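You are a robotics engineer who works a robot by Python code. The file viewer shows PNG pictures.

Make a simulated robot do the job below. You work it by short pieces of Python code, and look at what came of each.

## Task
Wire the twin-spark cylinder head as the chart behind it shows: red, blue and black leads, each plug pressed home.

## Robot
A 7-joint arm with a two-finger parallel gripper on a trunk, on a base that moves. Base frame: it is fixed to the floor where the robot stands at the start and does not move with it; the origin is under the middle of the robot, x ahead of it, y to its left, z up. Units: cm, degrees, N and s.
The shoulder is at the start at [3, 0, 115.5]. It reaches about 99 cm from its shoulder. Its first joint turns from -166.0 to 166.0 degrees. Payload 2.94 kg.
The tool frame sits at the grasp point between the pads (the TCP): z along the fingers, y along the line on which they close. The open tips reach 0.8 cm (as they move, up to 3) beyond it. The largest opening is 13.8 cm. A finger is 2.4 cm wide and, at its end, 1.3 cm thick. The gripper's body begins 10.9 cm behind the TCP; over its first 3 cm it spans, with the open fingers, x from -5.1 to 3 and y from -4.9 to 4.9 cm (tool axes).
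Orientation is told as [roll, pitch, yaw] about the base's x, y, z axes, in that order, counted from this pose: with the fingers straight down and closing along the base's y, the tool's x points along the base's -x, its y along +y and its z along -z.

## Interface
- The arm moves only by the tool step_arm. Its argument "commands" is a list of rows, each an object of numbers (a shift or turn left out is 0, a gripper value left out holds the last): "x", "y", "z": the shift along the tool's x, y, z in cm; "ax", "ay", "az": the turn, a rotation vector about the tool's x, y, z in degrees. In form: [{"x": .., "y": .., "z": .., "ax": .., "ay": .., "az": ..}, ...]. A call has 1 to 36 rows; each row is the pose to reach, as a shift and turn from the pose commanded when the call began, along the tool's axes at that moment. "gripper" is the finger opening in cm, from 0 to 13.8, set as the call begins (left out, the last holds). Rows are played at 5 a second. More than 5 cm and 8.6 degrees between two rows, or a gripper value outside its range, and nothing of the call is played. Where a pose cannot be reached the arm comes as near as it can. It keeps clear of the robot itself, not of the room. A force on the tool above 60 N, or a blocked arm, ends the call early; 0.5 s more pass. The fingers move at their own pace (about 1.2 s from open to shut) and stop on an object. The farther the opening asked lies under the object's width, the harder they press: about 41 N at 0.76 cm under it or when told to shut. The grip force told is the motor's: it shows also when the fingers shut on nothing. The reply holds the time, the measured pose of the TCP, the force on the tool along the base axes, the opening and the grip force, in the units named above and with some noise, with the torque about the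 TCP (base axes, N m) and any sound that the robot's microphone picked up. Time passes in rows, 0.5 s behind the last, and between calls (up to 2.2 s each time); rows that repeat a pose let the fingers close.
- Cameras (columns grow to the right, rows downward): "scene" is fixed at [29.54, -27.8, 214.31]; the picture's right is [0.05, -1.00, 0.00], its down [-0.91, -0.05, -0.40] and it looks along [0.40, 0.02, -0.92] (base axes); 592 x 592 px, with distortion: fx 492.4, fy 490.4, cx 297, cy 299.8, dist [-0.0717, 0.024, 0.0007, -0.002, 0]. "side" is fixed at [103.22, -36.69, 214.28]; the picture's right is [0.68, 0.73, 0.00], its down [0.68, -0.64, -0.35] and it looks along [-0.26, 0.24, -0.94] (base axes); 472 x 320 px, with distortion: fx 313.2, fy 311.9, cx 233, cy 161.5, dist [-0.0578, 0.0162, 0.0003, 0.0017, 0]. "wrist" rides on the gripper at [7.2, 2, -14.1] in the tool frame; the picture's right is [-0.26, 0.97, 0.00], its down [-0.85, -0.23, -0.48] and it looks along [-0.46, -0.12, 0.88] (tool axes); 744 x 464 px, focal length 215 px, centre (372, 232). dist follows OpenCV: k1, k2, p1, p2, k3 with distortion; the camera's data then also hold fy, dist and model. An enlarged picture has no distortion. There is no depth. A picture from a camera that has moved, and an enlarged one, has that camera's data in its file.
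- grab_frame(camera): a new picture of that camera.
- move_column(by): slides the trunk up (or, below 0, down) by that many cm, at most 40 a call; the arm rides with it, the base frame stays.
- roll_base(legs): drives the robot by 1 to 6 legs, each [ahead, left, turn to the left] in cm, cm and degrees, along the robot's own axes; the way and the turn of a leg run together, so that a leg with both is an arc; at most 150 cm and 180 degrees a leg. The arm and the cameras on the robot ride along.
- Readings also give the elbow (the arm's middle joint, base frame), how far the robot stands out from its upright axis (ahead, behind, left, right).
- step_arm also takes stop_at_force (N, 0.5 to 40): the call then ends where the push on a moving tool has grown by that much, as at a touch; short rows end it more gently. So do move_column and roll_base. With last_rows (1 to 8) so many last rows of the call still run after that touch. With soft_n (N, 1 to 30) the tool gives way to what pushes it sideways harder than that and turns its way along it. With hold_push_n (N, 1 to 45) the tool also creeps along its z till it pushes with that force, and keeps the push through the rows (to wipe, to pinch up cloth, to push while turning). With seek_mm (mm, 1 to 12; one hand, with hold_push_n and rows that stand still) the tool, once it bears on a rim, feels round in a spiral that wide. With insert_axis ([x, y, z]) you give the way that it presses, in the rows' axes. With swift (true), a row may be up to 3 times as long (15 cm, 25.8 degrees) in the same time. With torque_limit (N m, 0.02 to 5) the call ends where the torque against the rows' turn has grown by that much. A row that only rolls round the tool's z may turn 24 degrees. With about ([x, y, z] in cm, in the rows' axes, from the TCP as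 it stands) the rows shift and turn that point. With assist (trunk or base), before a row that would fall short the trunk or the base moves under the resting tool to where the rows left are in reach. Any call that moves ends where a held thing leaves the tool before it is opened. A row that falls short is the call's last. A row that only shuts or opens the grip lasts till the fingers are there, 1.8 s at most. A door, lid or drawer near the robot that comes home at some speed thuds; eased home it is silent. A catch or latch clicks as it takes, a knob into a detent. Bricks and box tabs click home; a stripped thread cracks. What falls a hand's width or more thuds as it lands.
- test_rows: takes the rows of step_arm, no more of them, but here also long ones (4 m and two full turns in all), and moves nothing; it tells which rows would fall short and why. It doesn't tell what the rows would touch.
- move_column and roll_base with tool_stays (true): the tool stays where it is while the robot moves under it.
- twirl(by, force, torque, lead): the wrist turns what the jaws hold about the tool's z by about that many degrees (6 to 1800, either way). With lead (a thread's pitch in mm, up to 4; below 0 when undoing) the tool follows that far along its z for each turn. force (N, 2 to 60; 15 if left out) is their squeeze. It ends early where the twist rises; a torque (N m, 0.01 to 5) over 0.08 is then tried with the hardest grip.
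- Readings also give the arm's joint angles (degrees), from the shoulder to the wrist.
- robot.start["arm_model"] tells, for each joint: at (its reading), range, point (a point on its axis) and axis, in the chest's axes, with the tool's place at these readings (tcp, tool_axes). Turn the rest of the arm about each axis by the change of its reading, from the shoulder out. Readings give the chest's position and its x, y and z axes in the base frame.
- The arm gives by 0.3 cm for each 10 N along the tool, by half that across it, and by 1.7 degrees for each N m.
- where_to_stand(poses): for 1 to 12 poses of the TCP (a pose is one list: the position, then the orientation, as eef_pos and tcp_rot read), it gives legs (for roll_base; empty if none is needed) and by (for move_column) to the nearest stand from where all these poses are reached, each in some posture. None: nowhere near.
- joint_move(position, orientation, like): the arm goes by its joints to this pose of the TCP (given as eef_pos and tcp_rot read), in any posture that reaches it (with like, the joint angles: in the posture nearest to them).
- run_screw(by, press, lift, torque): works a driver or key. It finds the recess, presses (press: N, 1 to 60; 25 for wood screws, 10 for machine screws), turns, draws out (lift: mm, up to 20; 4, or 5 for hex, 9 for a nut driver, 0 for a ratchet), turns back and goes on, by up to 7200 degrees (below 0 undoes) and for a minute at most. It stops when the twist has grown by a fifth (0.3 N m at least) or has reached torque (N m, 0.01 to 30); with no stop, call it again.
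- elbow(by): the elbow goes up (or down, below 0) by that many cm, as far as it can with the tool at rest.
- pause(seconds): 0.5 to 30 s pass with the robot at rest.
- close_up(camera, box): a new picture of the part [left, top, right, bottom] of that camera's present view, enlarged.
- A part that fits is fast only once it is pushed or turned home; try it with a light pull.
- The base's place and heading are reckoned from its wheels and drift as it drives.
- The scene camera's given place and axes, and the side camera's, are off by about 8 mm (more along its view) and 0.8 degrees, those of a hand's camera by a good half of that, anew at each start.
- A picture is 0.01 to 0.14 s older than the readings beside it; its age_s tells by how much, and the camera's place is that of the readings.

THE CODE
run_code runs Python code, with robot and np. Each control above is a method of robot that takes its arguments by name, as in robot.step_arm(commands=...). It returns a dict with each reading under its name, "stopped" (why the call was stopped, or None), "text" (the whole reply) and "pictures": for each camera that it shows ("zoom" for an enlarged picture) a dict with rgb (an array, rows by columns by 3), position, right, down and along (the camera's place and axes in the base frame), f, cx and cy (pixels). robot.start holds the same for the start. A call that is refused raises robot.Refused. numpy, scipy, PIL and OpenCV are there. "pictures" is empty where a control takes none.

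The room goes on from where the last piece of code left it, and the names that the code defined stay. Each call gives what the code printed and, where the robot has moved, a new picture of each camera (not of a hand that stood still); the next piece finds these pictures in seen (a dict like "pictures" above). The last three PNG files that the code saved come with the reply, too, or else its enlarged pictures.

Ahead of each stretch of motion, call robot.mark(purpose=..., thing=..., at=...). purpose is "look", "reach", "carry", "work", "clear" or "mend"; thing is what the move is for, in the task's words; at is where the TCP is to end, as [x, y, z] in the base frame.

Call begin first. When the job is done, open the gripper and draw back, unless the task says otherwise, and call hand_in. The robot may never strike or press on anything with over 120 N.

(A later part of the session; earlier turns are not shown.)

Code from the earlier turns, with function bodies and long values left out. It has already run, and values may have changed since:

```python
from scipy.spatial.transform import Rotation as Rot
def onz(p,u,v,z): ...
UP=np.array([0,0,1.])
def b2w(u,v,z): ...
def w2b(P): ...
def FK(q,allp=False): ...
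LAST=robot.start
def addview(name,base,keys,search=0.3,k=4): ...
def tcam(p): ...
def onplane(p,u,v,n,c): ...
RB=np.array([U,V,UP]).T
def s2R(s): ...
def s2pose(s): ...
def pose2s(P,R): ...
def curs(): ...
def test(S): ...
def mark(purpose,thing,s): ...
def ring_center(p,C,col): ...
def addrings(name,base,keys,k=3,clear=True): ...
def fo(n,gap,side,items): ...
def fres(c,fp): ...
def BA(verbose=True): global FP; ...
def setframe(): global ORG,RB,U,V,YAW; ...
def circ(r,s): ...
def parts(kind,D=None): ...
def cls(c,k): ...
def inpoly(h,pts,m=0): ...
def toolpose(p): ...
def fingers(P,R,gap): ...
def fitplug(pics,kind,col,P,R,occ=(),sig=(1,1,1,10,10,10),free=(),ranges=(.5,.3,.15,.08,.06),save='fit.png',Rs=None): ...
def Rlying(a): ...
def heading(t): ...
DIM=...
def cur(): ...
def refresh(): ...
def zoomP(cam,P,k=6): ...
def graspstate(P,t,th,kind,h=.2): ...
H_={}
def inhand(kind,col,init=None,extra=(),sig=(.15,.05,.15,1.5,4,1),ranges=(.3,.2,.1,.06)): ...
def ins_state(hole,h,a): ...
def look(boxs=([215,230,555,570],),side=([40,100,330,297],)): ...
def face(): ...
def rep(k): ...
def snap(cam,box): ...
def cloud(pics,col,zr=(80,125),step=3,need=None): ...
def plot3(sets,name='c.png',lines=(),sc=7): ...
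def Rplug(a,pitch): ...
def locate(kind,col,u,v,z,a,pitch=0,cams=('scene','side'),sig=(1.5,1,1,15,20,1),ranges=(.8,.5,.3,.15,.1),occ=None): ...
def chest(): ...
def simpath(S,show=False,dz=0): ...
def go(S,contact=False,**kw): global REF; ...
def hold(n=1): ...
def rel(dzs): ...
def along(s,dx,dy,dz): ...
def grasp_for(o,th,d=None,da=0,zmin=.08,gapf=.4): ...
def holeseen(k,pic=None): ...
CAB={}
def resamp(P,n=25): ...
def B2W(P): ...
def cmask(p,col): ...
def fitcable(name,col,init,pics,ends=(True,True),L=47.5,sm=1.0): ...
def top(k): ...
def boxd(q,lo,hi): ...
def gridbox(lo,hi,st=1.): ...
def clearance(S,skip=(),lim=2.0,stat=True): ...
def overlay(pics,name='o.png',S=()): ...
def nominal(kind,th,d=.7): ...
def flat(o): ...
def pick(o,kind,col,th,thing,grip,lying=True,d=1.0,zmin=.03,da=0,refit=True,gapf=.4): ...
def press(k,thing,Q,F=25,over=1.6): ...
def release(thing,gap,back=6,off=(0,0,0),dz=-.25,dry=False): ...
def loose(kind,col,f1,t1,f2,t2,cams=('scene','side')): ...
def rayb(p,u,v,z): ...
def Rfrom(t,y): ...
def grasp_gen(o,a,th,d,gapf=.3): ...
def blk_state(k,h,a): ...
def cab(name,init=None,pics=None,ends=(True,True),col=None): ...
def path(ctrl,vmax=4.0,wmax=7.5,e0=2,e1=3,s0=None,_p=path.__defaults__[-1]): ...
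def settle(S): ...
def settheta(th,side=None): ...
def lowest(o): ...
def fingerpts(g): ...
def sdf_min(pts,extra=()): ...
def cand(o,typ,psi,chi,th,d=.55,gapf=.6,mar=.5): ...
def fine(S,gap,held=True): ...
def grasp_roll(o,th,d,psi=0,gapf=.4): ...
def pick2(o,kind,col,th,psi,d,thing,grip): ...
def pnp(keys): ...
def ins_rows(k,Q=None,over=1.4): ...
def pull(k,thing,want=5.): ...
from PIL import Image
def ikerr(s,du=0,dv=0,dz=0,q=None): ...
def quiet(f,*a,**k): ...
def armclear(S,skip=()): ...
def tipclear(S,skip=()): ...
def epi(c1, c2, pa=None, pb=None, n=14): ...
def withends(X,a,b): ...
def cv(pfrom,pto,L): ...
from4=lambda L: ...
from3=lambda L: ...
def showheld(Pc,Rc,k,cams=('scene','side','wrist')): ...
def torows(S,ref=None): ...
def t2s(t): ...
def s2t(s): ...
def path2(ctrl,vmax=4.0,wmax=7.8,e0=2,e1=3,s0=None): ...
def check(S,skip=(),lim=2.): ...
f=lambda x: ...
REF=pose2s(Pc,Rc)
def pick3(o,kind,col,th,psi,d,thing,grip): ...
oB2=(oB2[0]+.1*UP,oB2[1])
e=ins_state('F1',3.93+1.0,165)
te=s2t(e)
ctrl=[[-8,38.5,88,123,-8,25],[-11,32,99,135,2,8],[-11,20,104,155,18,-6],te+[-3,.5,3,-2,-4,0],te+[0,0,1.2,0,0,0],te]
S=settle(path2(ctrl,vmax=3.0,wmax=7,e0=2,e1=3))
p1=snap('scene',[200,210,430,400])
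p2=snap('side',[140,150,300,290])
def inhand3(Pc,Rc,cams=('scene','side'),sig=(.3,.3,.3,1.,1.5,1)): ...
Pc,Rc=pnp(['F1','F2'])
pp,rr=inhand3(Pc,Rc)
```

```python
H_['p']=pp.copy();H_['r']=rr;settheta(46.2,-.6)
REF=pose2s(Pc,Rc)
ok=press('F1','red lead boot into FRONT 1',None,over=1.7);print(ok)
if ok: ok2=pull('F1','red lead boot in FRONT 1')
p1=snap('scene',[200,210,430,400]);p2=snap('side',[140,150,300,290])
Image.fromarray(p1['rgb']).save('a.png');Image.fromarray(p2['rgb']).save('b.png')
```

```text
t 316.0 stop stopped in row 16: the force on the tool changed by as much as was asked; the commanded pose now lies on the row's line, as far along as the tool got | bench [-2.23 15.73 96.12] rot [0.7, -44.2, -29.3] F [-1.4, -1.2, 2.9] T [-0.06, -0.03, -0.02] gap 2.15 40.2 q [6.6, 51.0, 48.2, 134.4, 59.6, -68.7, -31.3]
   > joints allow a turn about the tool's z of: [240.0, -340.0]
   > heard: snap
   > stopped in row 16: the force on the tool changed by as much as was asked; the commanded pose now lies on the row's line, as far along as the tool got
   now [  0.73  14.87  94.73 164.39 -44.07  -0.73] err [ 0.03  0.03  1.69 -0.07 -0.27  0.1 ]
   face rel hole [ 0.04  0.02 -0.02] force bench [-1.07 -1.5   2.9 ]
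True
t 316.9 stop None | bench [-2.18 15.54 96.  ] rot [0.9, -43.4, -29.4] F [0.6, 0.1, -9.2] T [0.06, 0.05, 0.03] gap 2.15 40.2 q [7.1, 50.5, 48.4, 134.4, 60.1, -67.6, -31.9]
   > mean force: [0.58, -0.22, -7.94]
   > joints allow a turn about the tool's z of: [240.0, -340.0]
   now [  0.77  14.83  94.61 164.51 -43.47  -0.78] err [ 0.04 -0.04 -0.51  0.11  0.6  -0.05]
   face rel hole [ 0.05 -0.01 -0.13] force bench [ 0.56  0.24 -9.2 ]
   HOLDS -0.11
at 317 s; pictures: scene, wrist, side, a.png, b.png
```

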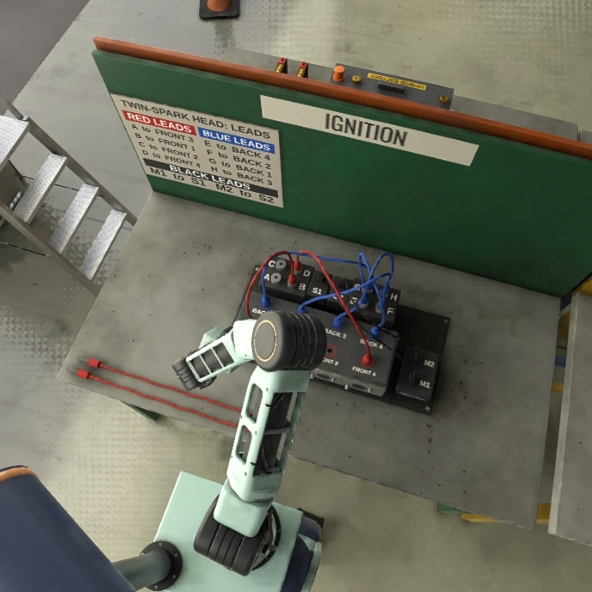

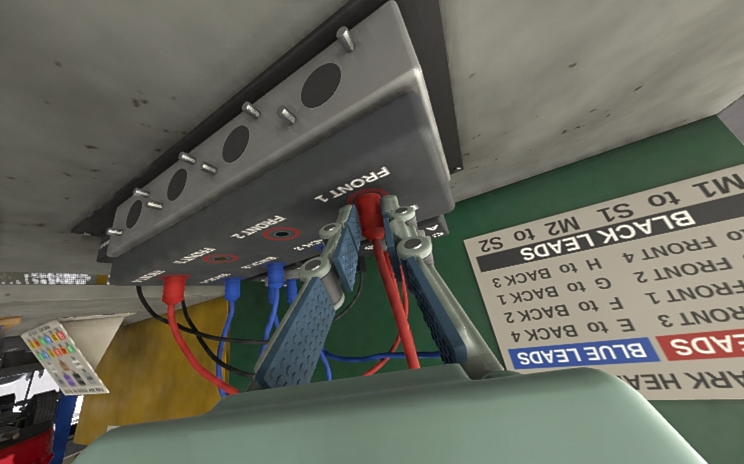

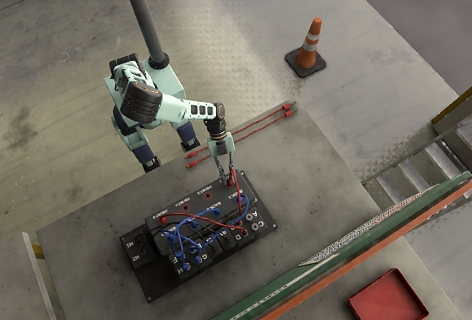

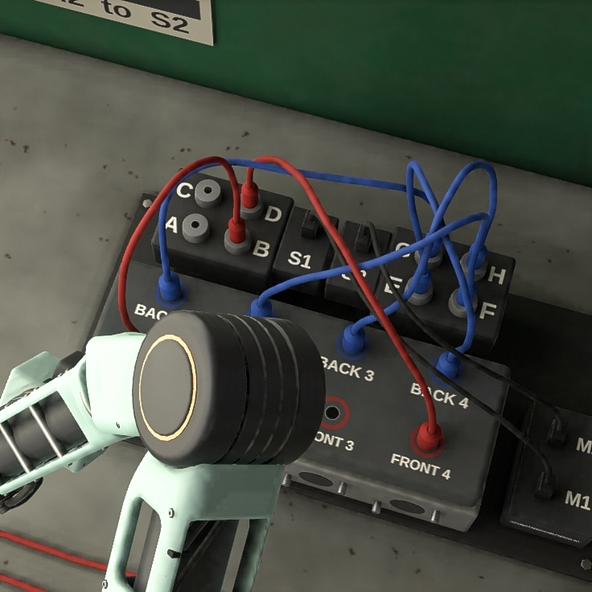

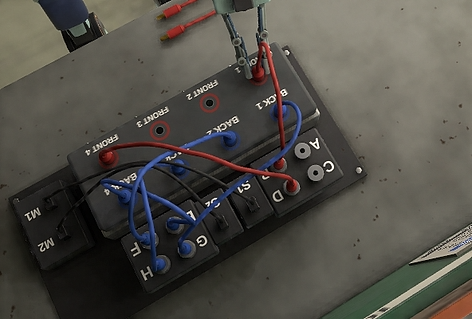

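```python
del CAB['RB']
X=epi([(236,218),(237,190),(230,165),(212,158),(180,174),(148,215),(126,265),(122,300),(132,327),(138,338)],[(279,162),(282,150),(282,125),(277,85),(270,55),(265,43),(261,50),(259,68)])
cab('BF1',withends(X,'B','F1'),[p1,p2],col='r');cab('GB1',pics=[p1,p2]);overlay([p1,p2])
oL2=locate('pin','r',-19.7,4.85,80.88,270,0,cams=('side',),sig=(.01,.5,.5,5,.5,1),ranges=(.5,.3,.15,.1))
g=grasp_for(flat(oL2),50,1.0,zmin=.05);hv=g+[0,0,4.5,0,0,0];th_=s2t(hv);print(th_)
n0=REF+[0,0,-.5,0,0,0];t1=s2t(along(n0,0,0,-3))+[0,0,0,0,-1,-2];t2=s2t(along(n0,0,0,-6))+[0,0,0,3,-6,-6];print(t1,t2)
ctrl=[t1,t2,[-12,15,99,215,18,-36],[-19,9,93,262,2,-48],th_+[0,0,2.5,0,0,0],th_]
S=np.vstack([[n0,n0],settle(path2(ctrl,s0=n0,vmax=3.6,wmax=8,e0=2,e1=2))]);ok=check(S)
check(np.vstack([S[:-1],path([g],s0=hv,vmax=2,e0=0,e1=0)]))
```

```text
BF1 [[15.8, 10.1, 97.1], [16.3, 10.3, 103.1], [15.5, 10.8, 108.9], [12.7, 12.1, 113.9], [7.6, 14.0, 115.7], [2.6, 15.7, 113.2], [-0.1, 16.1, 108.0], [-0.4, 15.8, 102.0], [0.0, 15.0, 96.2]]
GB1 [[7.8, 15.0, 96.1], [9.1, 15.8, 101.8], [12.7, 15.5, 106.4], [16.2, 11.4, 108.3], [17.2, 5.6, 108.2], [17.8, -0.4, 108.3], [19.1, -6.0, 107.4], [20.1, -9.8, 103.1], [20.2, -10.1, 97.2]]
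fit pin n 150 med px 0.33 dx [-0.    0.13 -0.06 -0.04 -0.17 -0.09] sd [0.01 0.01 0.01 0.31 0.53 1.  ] {}
face [-19.83   4.91  80.88] heading 270.0 pitch 0.2 tip [-19.83   3.16  80.87]
grasp depth 0.81
[-19.83   6.85  84.57 269.96  -0.03 -50.  ]
[ -1.29  15.39  96.78 164.69  41.66 -13.07] [ -3.31  15.92  98.93 167.69  36.66 -17.07]
  clearance: {'BF1/tips': (0.4, 0), 'BF1/fingers': (1.0, 0), 'head/tips': (0.5, 1)}
  ik end [  -5.   75.   47.  117.  106.  -91. -161.] worst err 0.0 min margin 11 elbow [-11.   6. 130.]
  forearm axis to cables {} end elbow [-11.   6. 130.] wrist [-20.  29. 105.]
24 every row is in reach
  clearance: {'BF1/tips': (0.4, 0), 'BF1/fingers': (1.0, 0), 'head/tips': (0.5, 1)}
  ik end [  -7.   80.   43.  112.  102.  -89. -160.] worst err 0.0 min margin 11 elbow [-11.   7. 126.]
  forearm axis to cables {} end elbow [-11.   7. 126.] wrist [-20.  29. 100.]
26 every row is in reach
at 317 s; pictures: scene, wrist, side, o.png, fit.png
```

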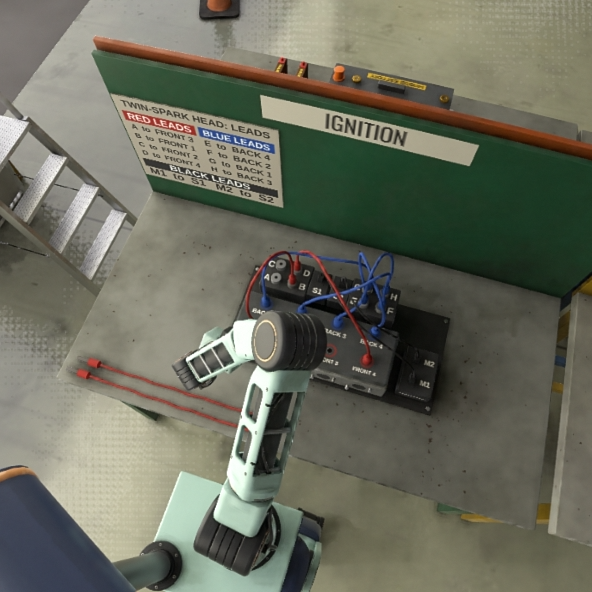

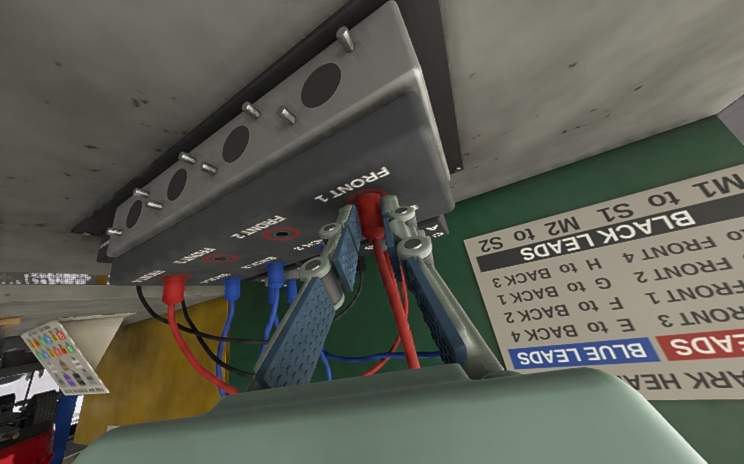

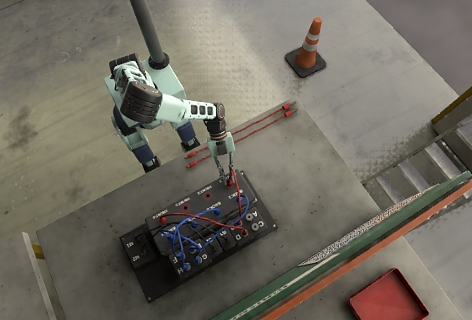

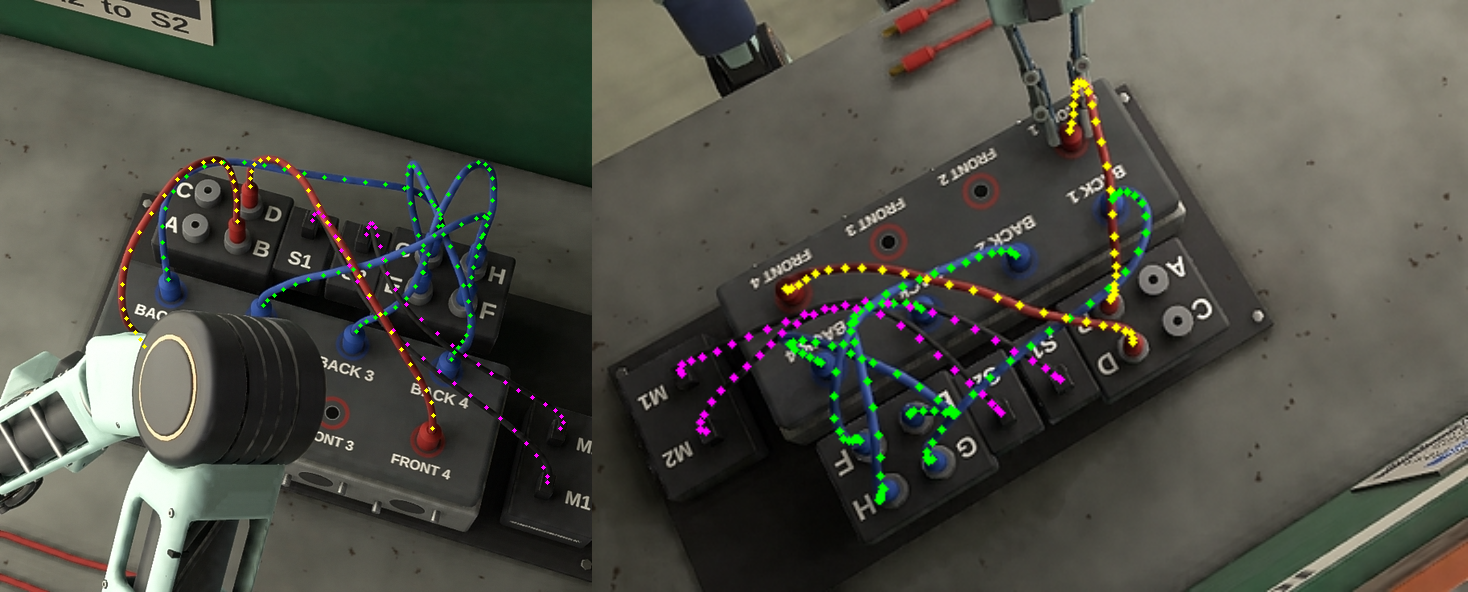

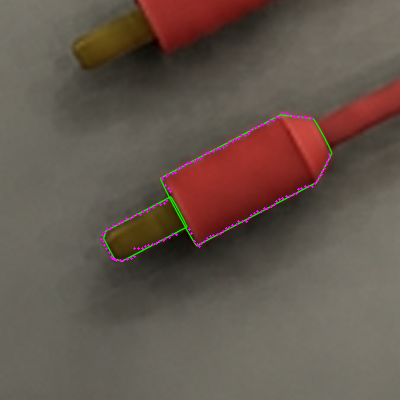

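```python
mark('reach','red lead pin plug (for C), after letting go at FRONT 1',hv);r=go(S,gripper=2.8)
oL2=locate('pin','r',*w2b(oL2[0])[:2],80.9,270,0,cams=('wrist',),ranges=(.5,.3,.2,.12,.08),sig=(.003,.4,.4,3,.3,1))
```

```text
t 321.9 stop None | bench [-19.88   8.24  87.24] rot [0.7, 50.0, 76.9] F [-0.5, 0.1, -0.9] T [0.0, 0.01, 0.04] gap 2.79 0.0 q [-4.7, 75.4, 47.0, 116.1, 105.5, -91.8, -161.5]
   > joints allow a turn about the tool's z of: [360.0, -10.0]
   now [-19.84   6.62  84.39 271.    50.06  -0.93] err [-0.02 -0.23 -0.18  1.04  0.06 -0.93]
fit pin n 136 med px 0.58 dx [ 0.   -0.05  0.13 -0.11  0.08 -0.16] sd [0.   0.   0.   0.06 0.24 0.99] {}
face [-19.78   4.78  80.9 ] heading 269.9 pitch -0.1 tip [-19.78   3.03  80.9 ]
at 322 s; pictures: scene, wrist, side, fit.png
```

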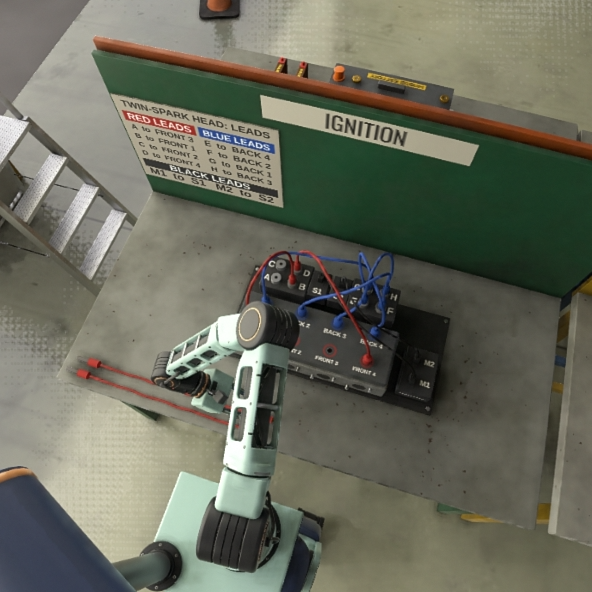

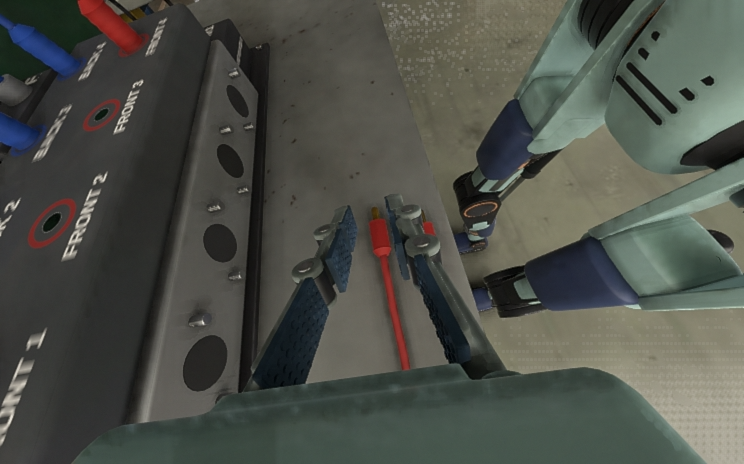

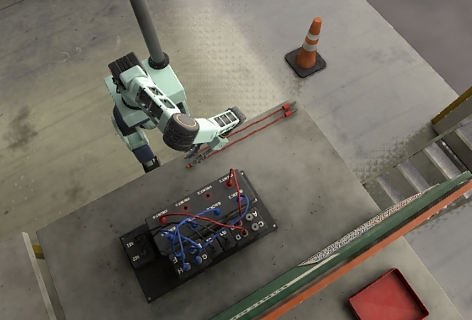

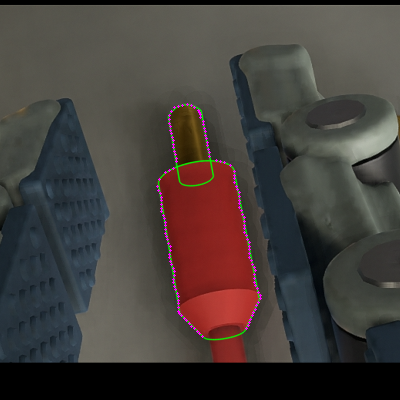

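```python
oh=pick(oL2,'pin','r',50,'red lead pin plug (for C)',.5,zmin=.06,refit=False)
```

```text
grasp depth 0.82
t 323.2 stop None | bench [-19.84   8.45  82.96] rot [-0.1, 49.8, 76.1] F [0.2, -0.2, -0.7] T [-0.02, 0.0, -0.01] gap 2.79 0.0 q [-6.9, 80.2, 43.3, 112.2, 102.1, -89.4, -160.6]
   > joints allow a turn about the tool's z of: [360.0, -10.0]
   now [-19.7    6.77  80.12 270.03  49.71   0.07] err [ 0.07  0.05  0.04  0.14 -0.29  0.07]
t 324.2 stop None | bench [-19.85   8.44  82.96] rot [-0.1, 49.7, 75.7] F [-0.3, -0.1, 0.1] T [0.0, -0.02, 0.05] gap 1.82 41.0 q [-6.7, 80.3, 43.4, 112.0, 102.3, -89.4, -160.5]
   > mean force: [0.33, 0.06, -0.07]
   > joints allow a turn about the tool's z of: [360.0, -10.0]
   now [-19.74   6.84  80.13 269.64  49.79  -0.04] err [ 0.03  0.12  0.05 -0.25 -0.21 -0.04]
fit pin n 59 med px 0.42 dx [-0.01 -0.07 -0.    0.28 -0.19  0.13] sd [0.01 0.01 0.04 0.83 0.39 0.97] {}
in hand [ 0.72 -0.05  4.06] tip [ 1.85 -0.06  5.4 ] theta 50.0 side -0.4 | world face [-19.71   4.79  80.89] tip [-19.7    3.04  80.89]
at 324 s; pictures: scene, wrist, side, fit.png
```

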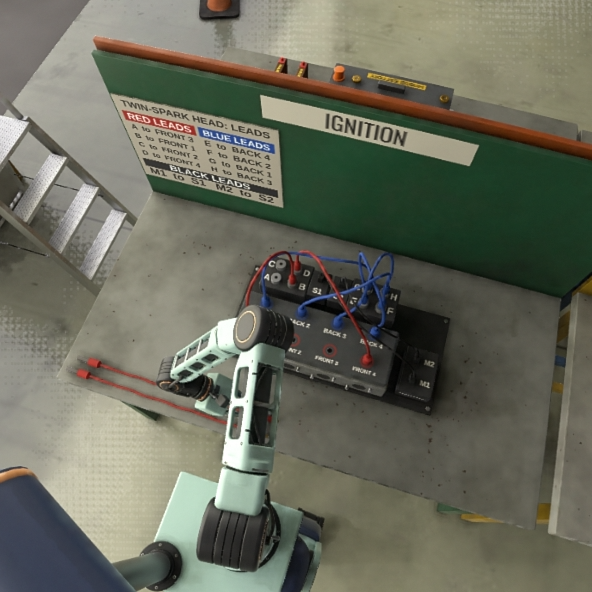

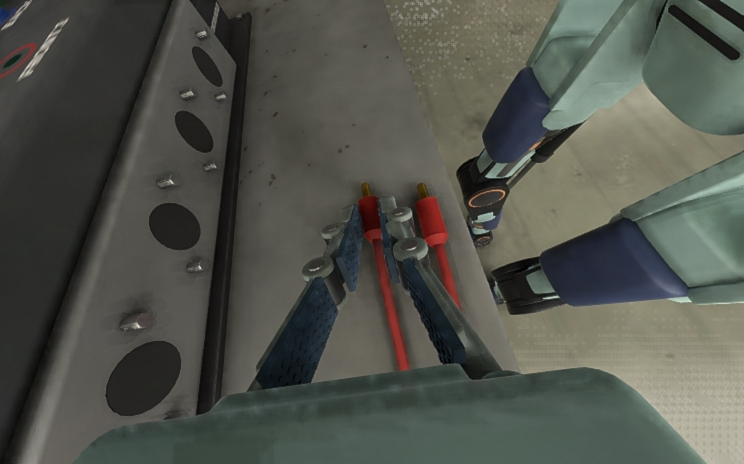

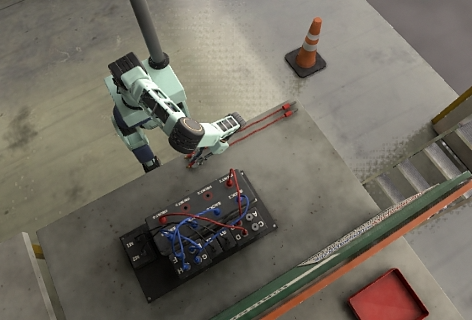

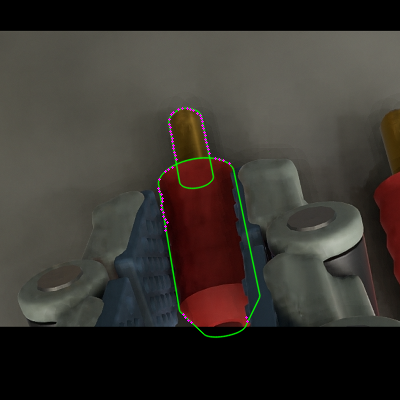

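```python
H_['p']=np.array([.72,-.02,4.05]);settheta(50,-.1)
e=ins_state('C',1.75+1.0,114);te=s2t(e);print(e,te)
ctrl=[[-19.5,7.2,86,268,0,-48],[-17,12,98,245,4,-42],[-7,22,104,195,10,-38],[7,24.5,103.5,145,15,-37],[18,20,102,116,16,-37],te+[-.3,1,2.0,0,0,0],te]
S=settle(path2(ctrl,vmax=3.2,wmax=7.2,e0=2,e1=3));ok=check(S,lim=3);tipclear(S);fine(S[::2],1.8)
for s in S[::2]:
    P,R=s2pose(s);f=w2b(P+R@H_['p']);t=RB.T@R@H_['r'][:,2];print((f-3.6*t).round(0),round(np.linalg.norm(f-3.6*t-[-19.7,55.8,81]),1),end=' | ')
clearance([e+[0,0,-2.75,0,0,0]],lim=3,stat=False)
```

```text
[ 20.55  14.19  98.3  113.92 -40.    -0.13] [ 20.55  14.19  98.3  113.96  16.35 -36.51]
  clearance: {}
  ik end [-15.  71.  34.  49. 107. -84. -61.] worst err 0.0 min margin 12 elbow [-14.  11. 132.]
  forearm axis to cables {} end elbow [-14.  11. 132.] wrist [ 12.  33. 121.]
30 every row is in reach
  plug axis to cables {'DF4': (4.8, 28)}
[(1.0, 0), (6.0, 0), (10.1, 2), (10.0, 2), (10.5, 2), (10.2, 2), (9.4, 2), (8.6, 2), (8.3, 2), (8.0, 2), (7.6, 2), (6.7, 2), (7.5, 2), (8.8, 2), (8.3, 2)]
[-20.   8.  82.] 47.4 | [-19.   9.  87.] 46.8 | [-18.  11.  93.] 45.9 | [-16.  14.  97.] 45.0 | [-13.  17. 100.] 44.1 | [-11.  19. 102.] 43.5 | [ -8.  21. 104.] 43.2 | [ -4.  23. 105.] 43.4 | [ -1.  24. 105.] 44.2 | [  3.  24. 105.] 45.6 | [  7.  24. 105.] 47.7 | [ 11.  23. 104.] 50.8 | [ 16.  20. 103.] 55.4 | [ 20.  16. 102.] 59.4 | [ 20.  15. 100.] 60.2 |   clearance: {}
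at 324 s; pictures: scene, wrist, side
```

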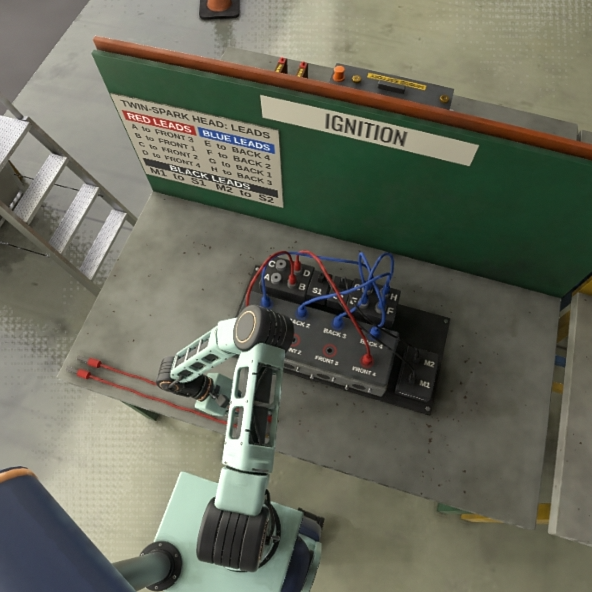

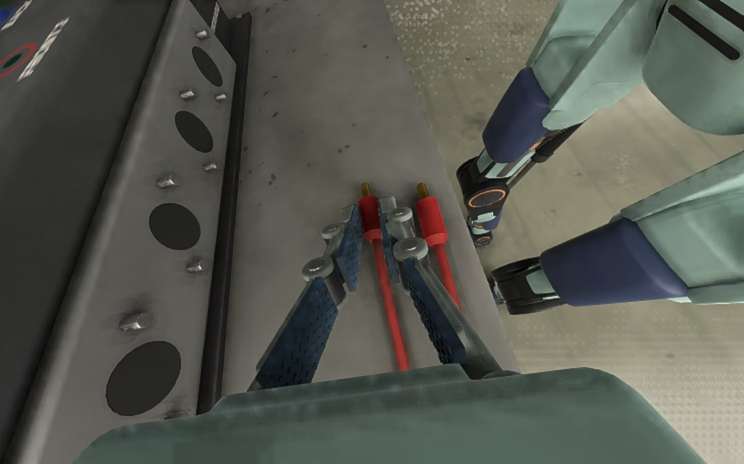

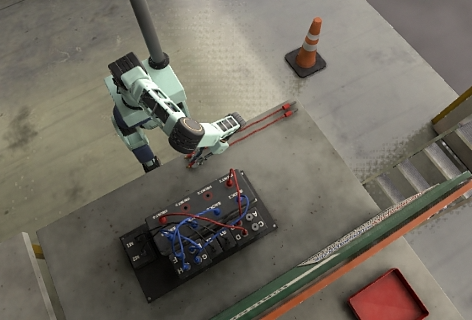

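```python
mark('carry','red lead pin plug to C',e);r=go(S)
p1=snap('scene',[100,200,400,450]);p2=snap('side',[150,100,350,280])
Image.fromarray(p1['rgb']).save('a.png');Image.fromarray(p2['rgb']).save('b.png')
Pc,Rc=pnp(['A','C']);print(pose2s(Pc,Rc),REF)
pp,rr=inhand3(Pc,Rc)
```

```text
t 330.4 stop None | bench [ 19.42  16.74 100.01] rot [0.5, -39.7, -80.3] F [-0.7, -0.1, -0.9] T [-0.02, 0.02, 0.01] gap 1.82 40.5 q [-15.2, 70.9, 34.5, 49.9, 107.0, -84.0, -60.8]
   > joints allow a turn about the tool's z of: [240.0, -110.0]
   now [ 20.6   14.24  98.52 113.57 -39.79  -0.55] err [ 0.05  0.04  0.22 -0.35  0.21 -0.42]
A [0.01 0.18] 0.99 True | C [-0.02  0.17] 0.992 True | 
 pose corr (bench) [-0.01 -0.05  0.1 ] [-0.01  0.02  0.01] sd [0.03 0.06 0.05] cost 0.3
[ 20.59  14.19  98.62 113.6  -39.8   -0.52] [ 20.6   14.24  98.52 113.57 -39.79  -0.55]
fit pin n 106 med px 0.49 dx [ 0.01 -0.06  0.08  0.68  0.29 -0.27] sd [0.01 0.   0.01 0.75 0.26 0.87] {}
in hand [ 0.73 -0.09  4.13] tip [ 1.86 -0.11  5.46] theta 49.7 side -0.8 world tip [20.21 14.84 94.76]
at 330 s; pictures: scene, wrist, side, a.png, b.png, fit.png
```

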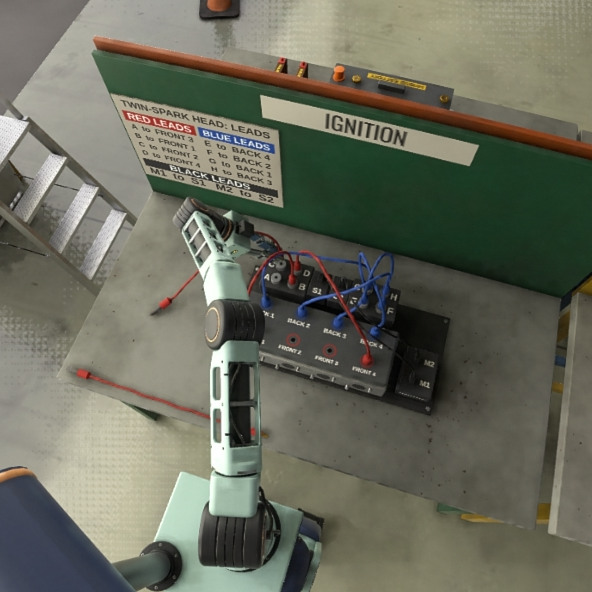

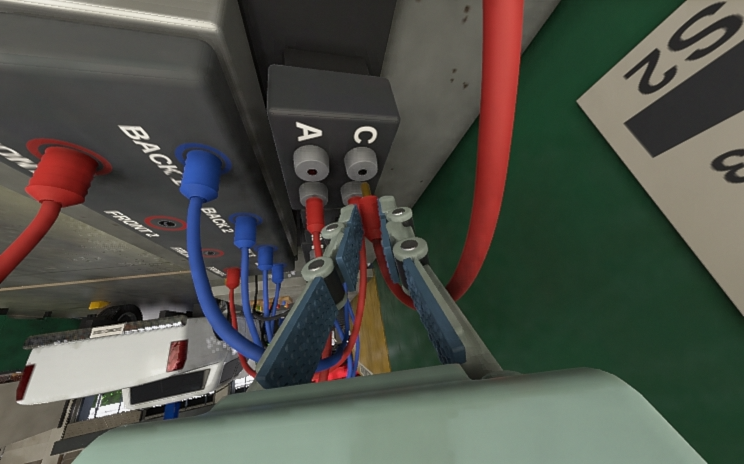

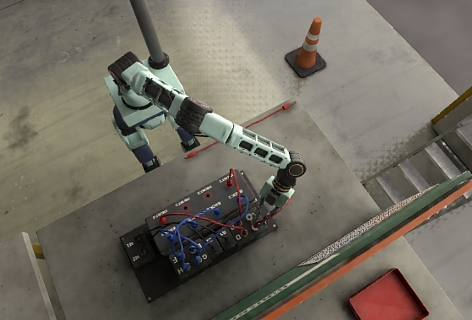

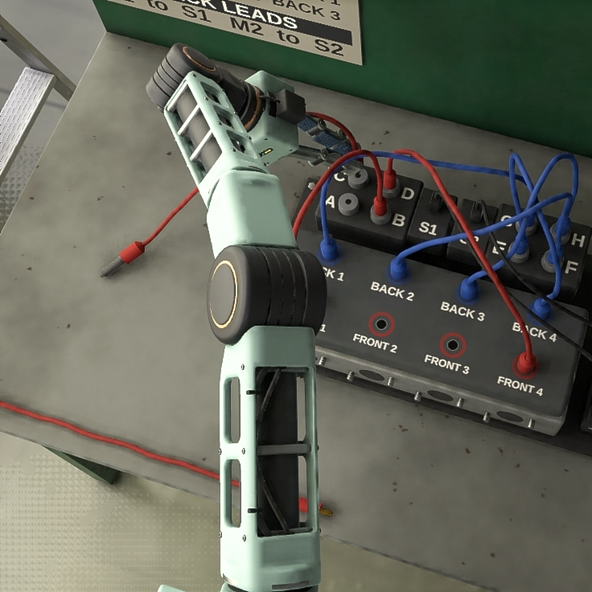

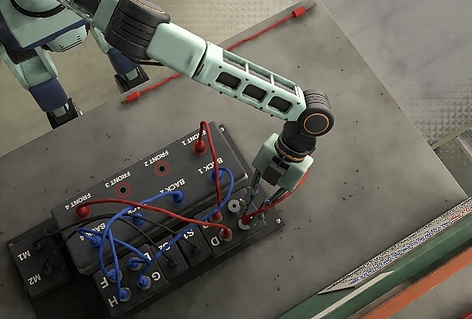

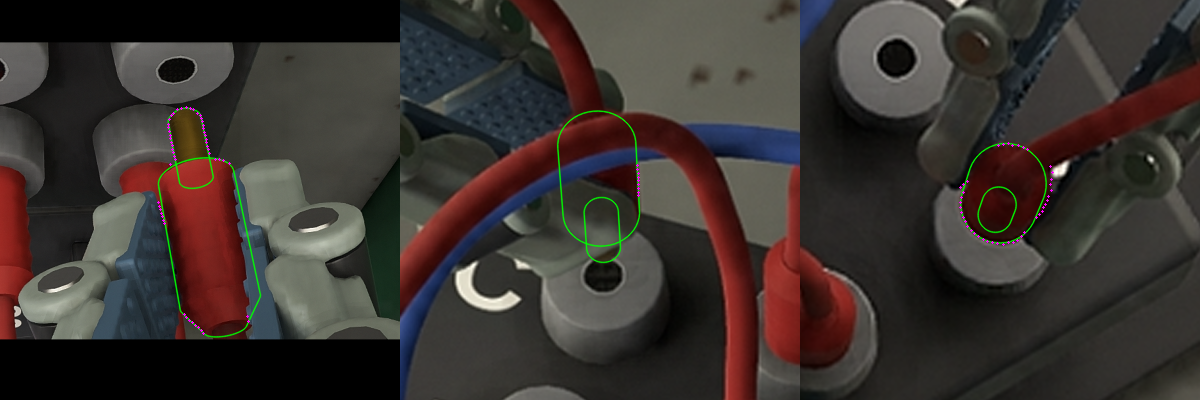

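```python
H_['p']=np.array([.73,-.07,4.11]);H_['r']=rr;settheta(49.8,-.6)
REF=pose2s(Pc,Rc)
ok=press('C','red lead pin plug into C',None,over=1.9);print(ok)
if ok: ok2=pull('C','red lead pin plug in C')
p1=snap('scene',[100,200,400,450]);p2=snap('side',[150,100,350,280])
Image.fromarray(p1['rgb']).save('a.png');Image.fromarray(p2['rgb']).save('b.png')
```

```text
t 333.5 stop stopped in row 12: the force on the tool changed by as much as was asked; the commanded pose now lies on the row's line, as far along as the tool got | bench [19.29 16.99 96.93] rot [1.0, -40.8, -80.7] F [-2.3, -0.6, 3.9] T [-0.1, 0.05, -0.01] gap 1.82 40.9 q [-16.1, 74.0, 33.5, 49.1, 105.5, -82.5, -58.6]
   > joints allow a turn about the tool's z of: [230.0, -110.0]
   > heard: snap
   > stopped in row 12: the force on the tool changed by as much as was asked; the commanded pose now lies on the row's line, as far along as the tool got
   now [ 20.53  14.34  95.54 113.27 -40.81  -0.79] err [-0.04  0.1   1.83 -0.33 -0.61 -0.  ]
   face rel hole [-0.02  0.08 -0.08] force bench [-2.09 -1.13  3.9 ]
True
t 334.3 stop None | bench [19.29 16.95 96.94] rot [1.0, -40.4, -80.2] F [0.0, -2.5, -5.3] T [-0.06, -0.04, 0.0] gap 1.82 40.5 q [-15.5, 73.3, 33.7, 50.6, 105.6, -81.9, -58.4]
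   > mean force: [-0.13, -1.97, -4.34]
   > joints allow a turn about the tool's z of: [230.0, -110.0]
   now [ 20.5   14.25  95.49 113.73 -40.37  -0.88] err [-0.03 -0.09 -0.49  0.47  0.44 -0.09]
   face rel hole [-0.06  0.   -0.12] force bench [ 0.6  -2.43 -5.3 ]
   HOLDS -0.04
at 334 s; pictures: scene, wrist, side, a.png, b.png
```

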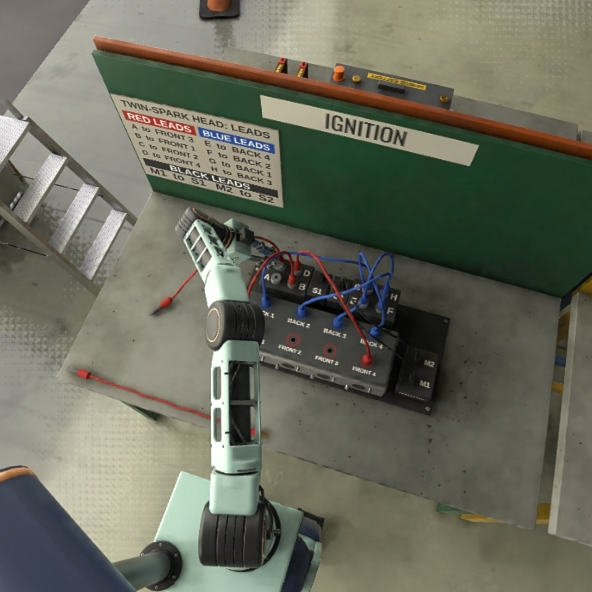

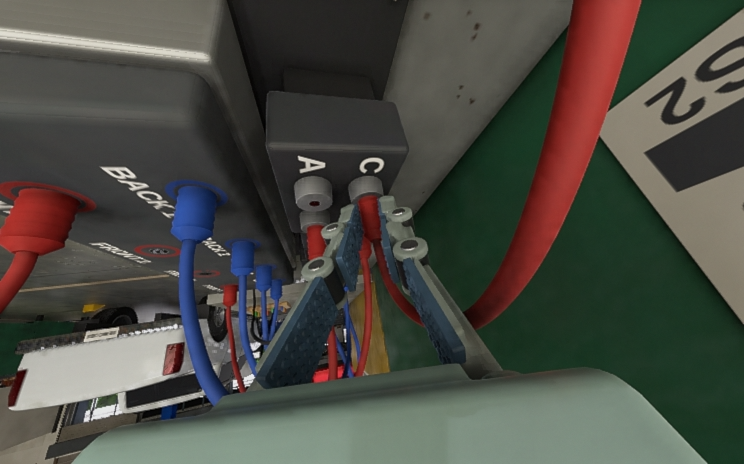

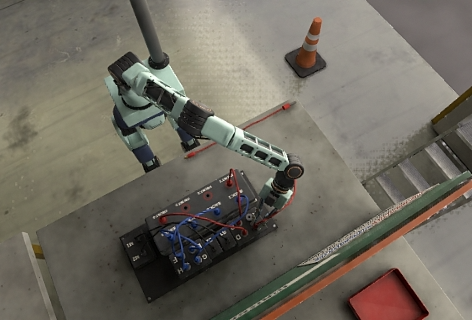

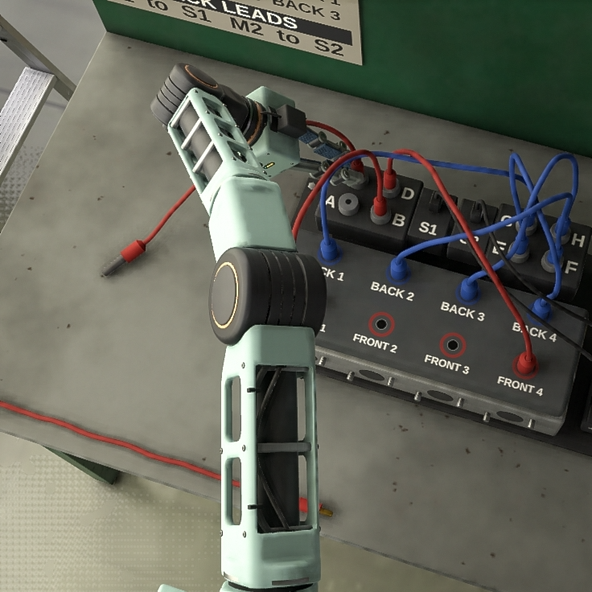

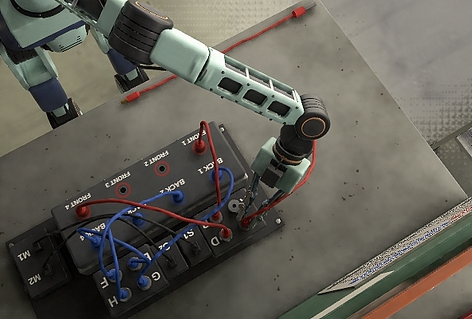

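```python
zz=81.9;f=w2b(onz(p1,124,258,zz));t=w2b(onz(p1,102,276,80.6));print(f,t)
oB=locate('boot','r',*f,np.degrees(np.arctan2(t[1]-f[1],t[0]-f[0]))%360,19,cams=('scene',),sig=(.1,1,1,10,6,1),ranges=(.6,.4,.25,.12,.1))
rear=w2b(oB[0]-oB[1][:,2]*3.6)
pw=snap('wrist',[0,0,744,464])
X=np.array([top('C'),[20.8,16,101],[22.5,20,103.5],[22,27,101],[18,34,95],[12,40,88],rear])
cab('RC',X,[p1,p2,pw],ends=(True,False),col='r');overlay([p1,p2])
for th in (44,48):
    for psi in (-20,-10,0,10):
        g=grasp_roll(oB,th,1.0,psi);hv=along(g,0,0,-3)+[0,0,3,0,0,0];e1,q=ikerr(g);print(th,psi,g,round(e1,1),round(q[3]),quiet(fine,[g],3,False),{k[1]:v[0] for k,v in quiet(clearance,[g,hv],lim=2.5).items()})
```

```text
[ 2.09 46.78 81.9 ] [-1.22 49.33 80.6 ]
fit boot n 144 med px 0.96 dx [-0.04 -0.28 -0.24  3.83 -0.29  0.86] sd [0.11 0.06 0.04 0.66 1.05 1.38] {}
face [ 2.11 46.41 81.94] heading 146.4 pitch 19.2 tip [-0.98 48.46 80.65]
RC [[20.2, 14.9, 97.1], [20.7, 16.9, 102.4], [20.9, 22.6, 103.4], [20.0, 27.8, 100.8], [18.2, 32.4, 97.5], [15.5, 36.0, 93.6], [13.0, 38.7, 89.0], [10.0, 41.8, 85.0], [4.7, 44.0, 83.7]]
44 -20 [  4.23  45.41  81.75 161.31  22.31 -20.43] 0.0 53 0.9 {'tips': 0.0, 'fingers': 0.2}
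44 -10 [  4.15  45.26  81.71 154.02  24.15 -10.35] 0.0 37 1.3 {'tips': 0.1, 'fingers': 0.3}
44 0 [  4.06  45.12  81.69 146.43  24.78   0.  ] 1.6 19 1.7 {'tips': 0.1, 'fingers': 0.4}
44 10 [  3.96  44.97  81.71 138.83  24.15  10.35] 4.9 2 1.3 {'tips': 0.2, 'fingers': 0.5}
48 -20 [  4.14  45.48  81.71 162.86  26.05 -21.07] 0.0 46 0.9 {'tips': -0.1, 'fingers': 0.1}
48 -10 [  4.06  45.33  81.67 154.84  28.09 -10.71] 0.0 27 1.3 {'tips': -0.0, 'fingers': 0.2, 'box': 2.5}
48 0 [  3.96  45.18  81.65 146.43  28.78   0.  ] 2.4 19 1.7 {'tips': 0.0, 'fingers': 0.3}
48 10 [  3.86  45.04  81.67 138.01  28.09  10.71] 5.5 2 1.3 {'tips': 0.1, 'fingers': 0.4}
at 334 s; pictures: fit.png, o.png
```

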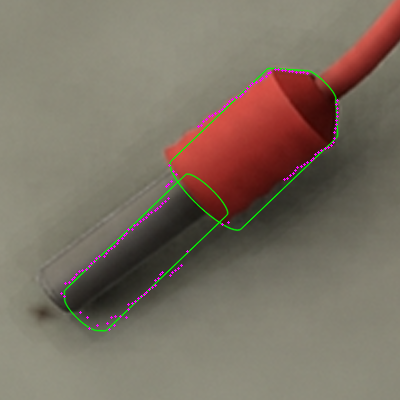

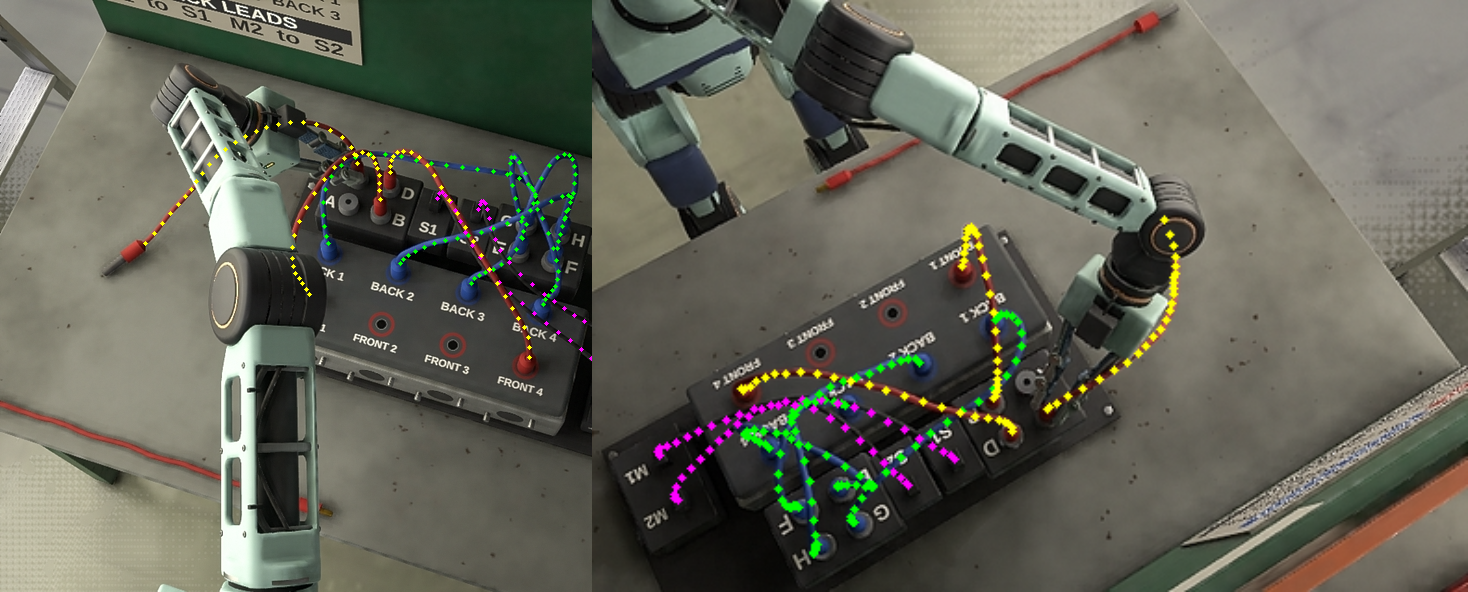

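```python
CAB['RC']=(CAB['RC'][0][:-3],'r')
oB=(b2w(2.2,46.85,81.85),Rplug(143.5,19))
g=grasp_roll(oB,47,1.0,-16);hv=along(g,0,0,-3)+[0,0,3,0,0,0];th_=s2t(hv);print(g,th_)
n0=REF+[0,0,-.5,0,0,0];t1=s2t(along(n0,0,0,-4));t2=s2t(along(n0,0,0,-9))+[-1,0,0,2,1,3]
ctrl=[t1,t2,[11,27,106,126,10,-14],[5,39,98,146,-6,16],th_+[0,0,3,0,0,0],th_]
S=np.vstack([[n0,n0],settle(path2(ctrl,s0=n0,vmax=3.6,wmax=7,e0=2,e1=2))]);ok=check(S,lim=2.5)
```

```text
[  4.16  45.74  81.6  156.49  26.28 -16.9 ] [  4.98  44.43  87.18 152.52 -16.4   26.2 ]
  clearance: {'RC/tips': (0.5, 1), 'RC/fingers': (-0.3, 2), 'RC/palm': (1.9, 0), 'packL/tips': (0.4, 1), 'packL/fingers': (2.4, 1)}
  ik end [  -5.   89.   70.   50.  135.  -67. -110.] worst err 0.0 min margin 28 elbow [-11.   7. 122.]
  forearm axis to cables {'BF1': (6.1, 19)} end elbow [-11.   7. 122.] wrist [ 12.  32. 114.]
20 every row is in reach
at 334 s; pictures: scene, wrist, side
```

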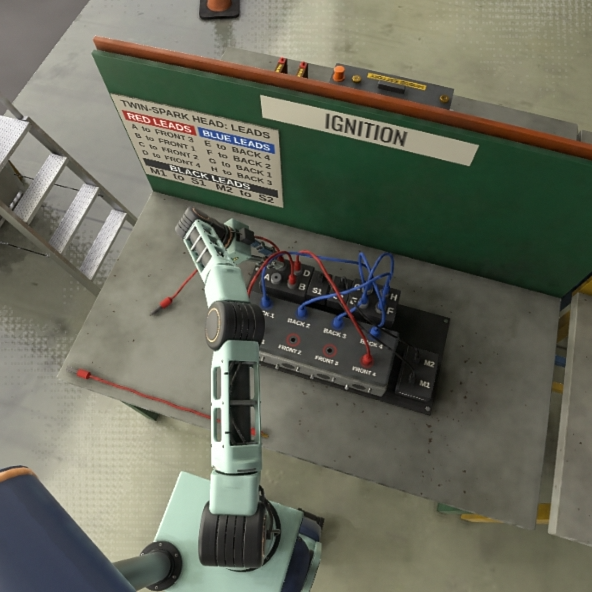

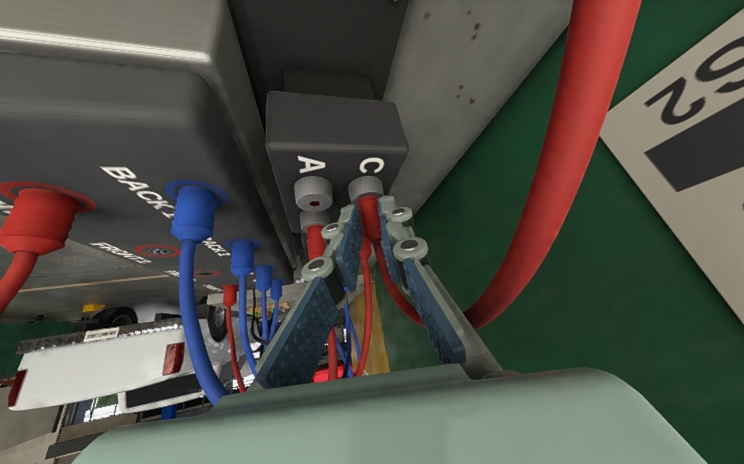

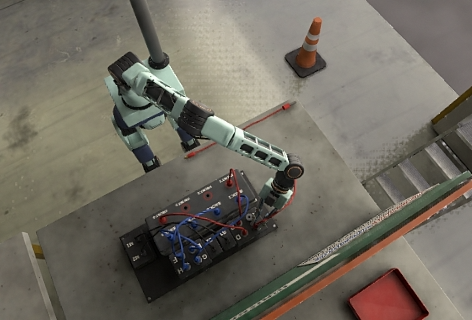

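```python
def IKq3(P,R,q,q3,it=200):
    c,Rc_=chest();P=Rc_.T@(P-c);R=Rc_.T@R;q=np.array(q,float);q[2]=q3
    for _ in range(it):
        p,r,ax,pts=FK(q,True);e=np.r_[(P-p)/30,Rot.from_matrix(R@r.T).as_rotvec()]
        if np.abs(e).max()<1e-4:break
        J=np.vstack([np.cross(ax,p-pts).T/30,ax.T]);J[:,2]=0
        dq=J.T@np.linalg.solve(J@J.T+1e-3*np.eye(6),e);q=q+np.degrees(dq)*min(1,0.2/np.abs(dq).max())
    pts=[w2b(Rc_@p+c) for p in FK(q,True)[3]];a,b=pts[3],pts[5];X=CAB['BF1'][0]
    t=((X-a)@(b-a)/((b-a)@(b-a))).clip(0,1);d=np.linalg.norm(X-a-t[:,None]*(b-a),axis=1).min()
    return q.round(0),a.round(0),round(d,1)
q=[-5,89,70,50,135,-67,-110]
for s in (hv,g):
    for q3 in (70,55,45,35): print(q3,IKq3(*s2pose(s),q,q3))
```

```text
70 (array([  -5.,   90.,   70.,   50.,  135.,  -67., -110.]), array([-11.,   7., 122.]), np.float64(6.1))
55 (array([  -8.,   84.,   55.,   50.,  152.,  -63., -116.]), array([-11.,   8., 125.]), np.float64(7.6))
45 (array([ -11.,   80.,   45.,   50.,  164.,  -61., -121.]), array([-12.,   9., 126.]), np.float64(8.6))
35 (array([ -14.,   78.,   35.,   50.,  176.,  -60., -126.]), array([-12.,  11., 128.]), np.float64(9.5))
70 (array([  -8.,   95.,   70.,   45.,  133.,  -64., -112.]), array([-12.,   9., 118.]), np.float64(4.9))
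55 (array([ -11.,   90.,   55.,   45.,  151.,  -60., -118.]), array([-12.,  10., 121.]), np.float64(6.2))
45 (array([ -14.,   87.,   45.,   45.,  163.,  -59., -122.]), array([-12.,  11., 122.]), np.float64(7.2))
35 (array([ -17.,   84.,   35.,   45.,  175.,  -58., -127.]), array([-13.,  12., 123.]), np.float64(8.2))
at 334 s; pictures: none, as the robot has not moved
```

```python
for th in (40,44,47):
    for psi in (-8,-14,-22):
        g=grasp_roll(oB,th,1.0,psi);hv=along(g,0,0,-3)+[0,0,3,0,0,0];th_=s2t(hv)
        ctrl=[t1,t2,[11,27,106,126,10,-14],[5,39,98,146,-6,16],th_+[0,0,3,0,0,0],th_]
        S=np.vstack([path2(ctrl,s0=n0,vmax=3.6,wmax=7,e0=2,e1=2),path([g],s0=hv,vmax=2,e0=0,e1=0)]);print(th,psi,end='');armclear(S);simpath(S)
```

```text
40 -8  forearm axis to cables {'BF1': (9.0, 18)} end elbow [-13.  12. 120.] wrist [ 10.  37. 110.]
  ik end [ -14.   92.   64.   42.  132.  -67. -103.] worst err 0.0 min margin 26 elbow [-13.  12. 120.]
40 -14  forearm axis to cables {'BF1': (7.2, 18)} end elbow [-11.   9. 121.] wrist [  9.  35. 110.]
  ik end [  -9.   90.   64.   52.  130.  -59. -103.] worst err 0.0 min margin 28 elbow [-11.   9. 121.]
40 -22  forearm axis to cables {'BF1': (5.2, 19)} end elbow [-11.   5. 121.] wrist [  7.  32. 109.]
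  ik end [  -2.   90.   65.   62.  127.  -50. -106.] worst err 0.0 min margin 28 elbow [-11.   5. 121.]
44 -8  forearm axis to cables {'BF1': (8.3, 19)} end elbow [-13.  13. 119.] wrist [ 12.  36. 109.]
  ik end [ -15.   94.   66.   35.  135.  -71. -108.] worst err 0.0 min margin 24 elbow [-13.  13. 119.]
44 -14  forearm axis to cables {'BF1': (6.2, 19)} end elbow [-12.   9. 119.] wrist [ 11.  34. 109.]
  ik end [  -9.   93.   67.   47.  133.  -63. -108.] worst err 0.0 min margin 25 elbow [-12.   9. 119.]
44 -22  forearm axis to cables {'BF1': (4.0, 19)} end elbow [-11.   5. 119.] wrist [  9.  32. 108.]
  ik end [  -3.   93.   68.   57.  130.  -54. -111.] worst err 0.0 min margin 25 elbow [-11.   5. 119.]
47 -8  forearm axis to cables {'BF1': (8.0, 18)} end elbow [-14.  14. 117.] wrist [ 13.  35. 109.]
  ik end [ -17.   96.   68.   28.  137.  -75. -112.] worst err 0.0 min margin 22 elbow [-14.  14. 117.]
47 -14  forearm axis to cables {'BF1': (5.6, 19)} end elbow [-12.  10. 118.] wrist [ 12.  34. 108.]
  ik end [ -10.   95.   68.   42.  135.  -66. -112.] worst err 0.0 min margin 23 elbow [-12.  10. 118.]
47 -22  forearm axis to cables {'BF1': (3.3, 19), 'GB1': (12.0, 19)} end elbow [-11.   6. 118.] wrist [ 10.  31. 107.]
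  ik end [  -4.   95.   70.   53.  133.  -58. -116.] worst err 0.0 min margin 23 elbow [-11.   6. 118.]
at 334 s; pictures: none, as the robot has not moved
```

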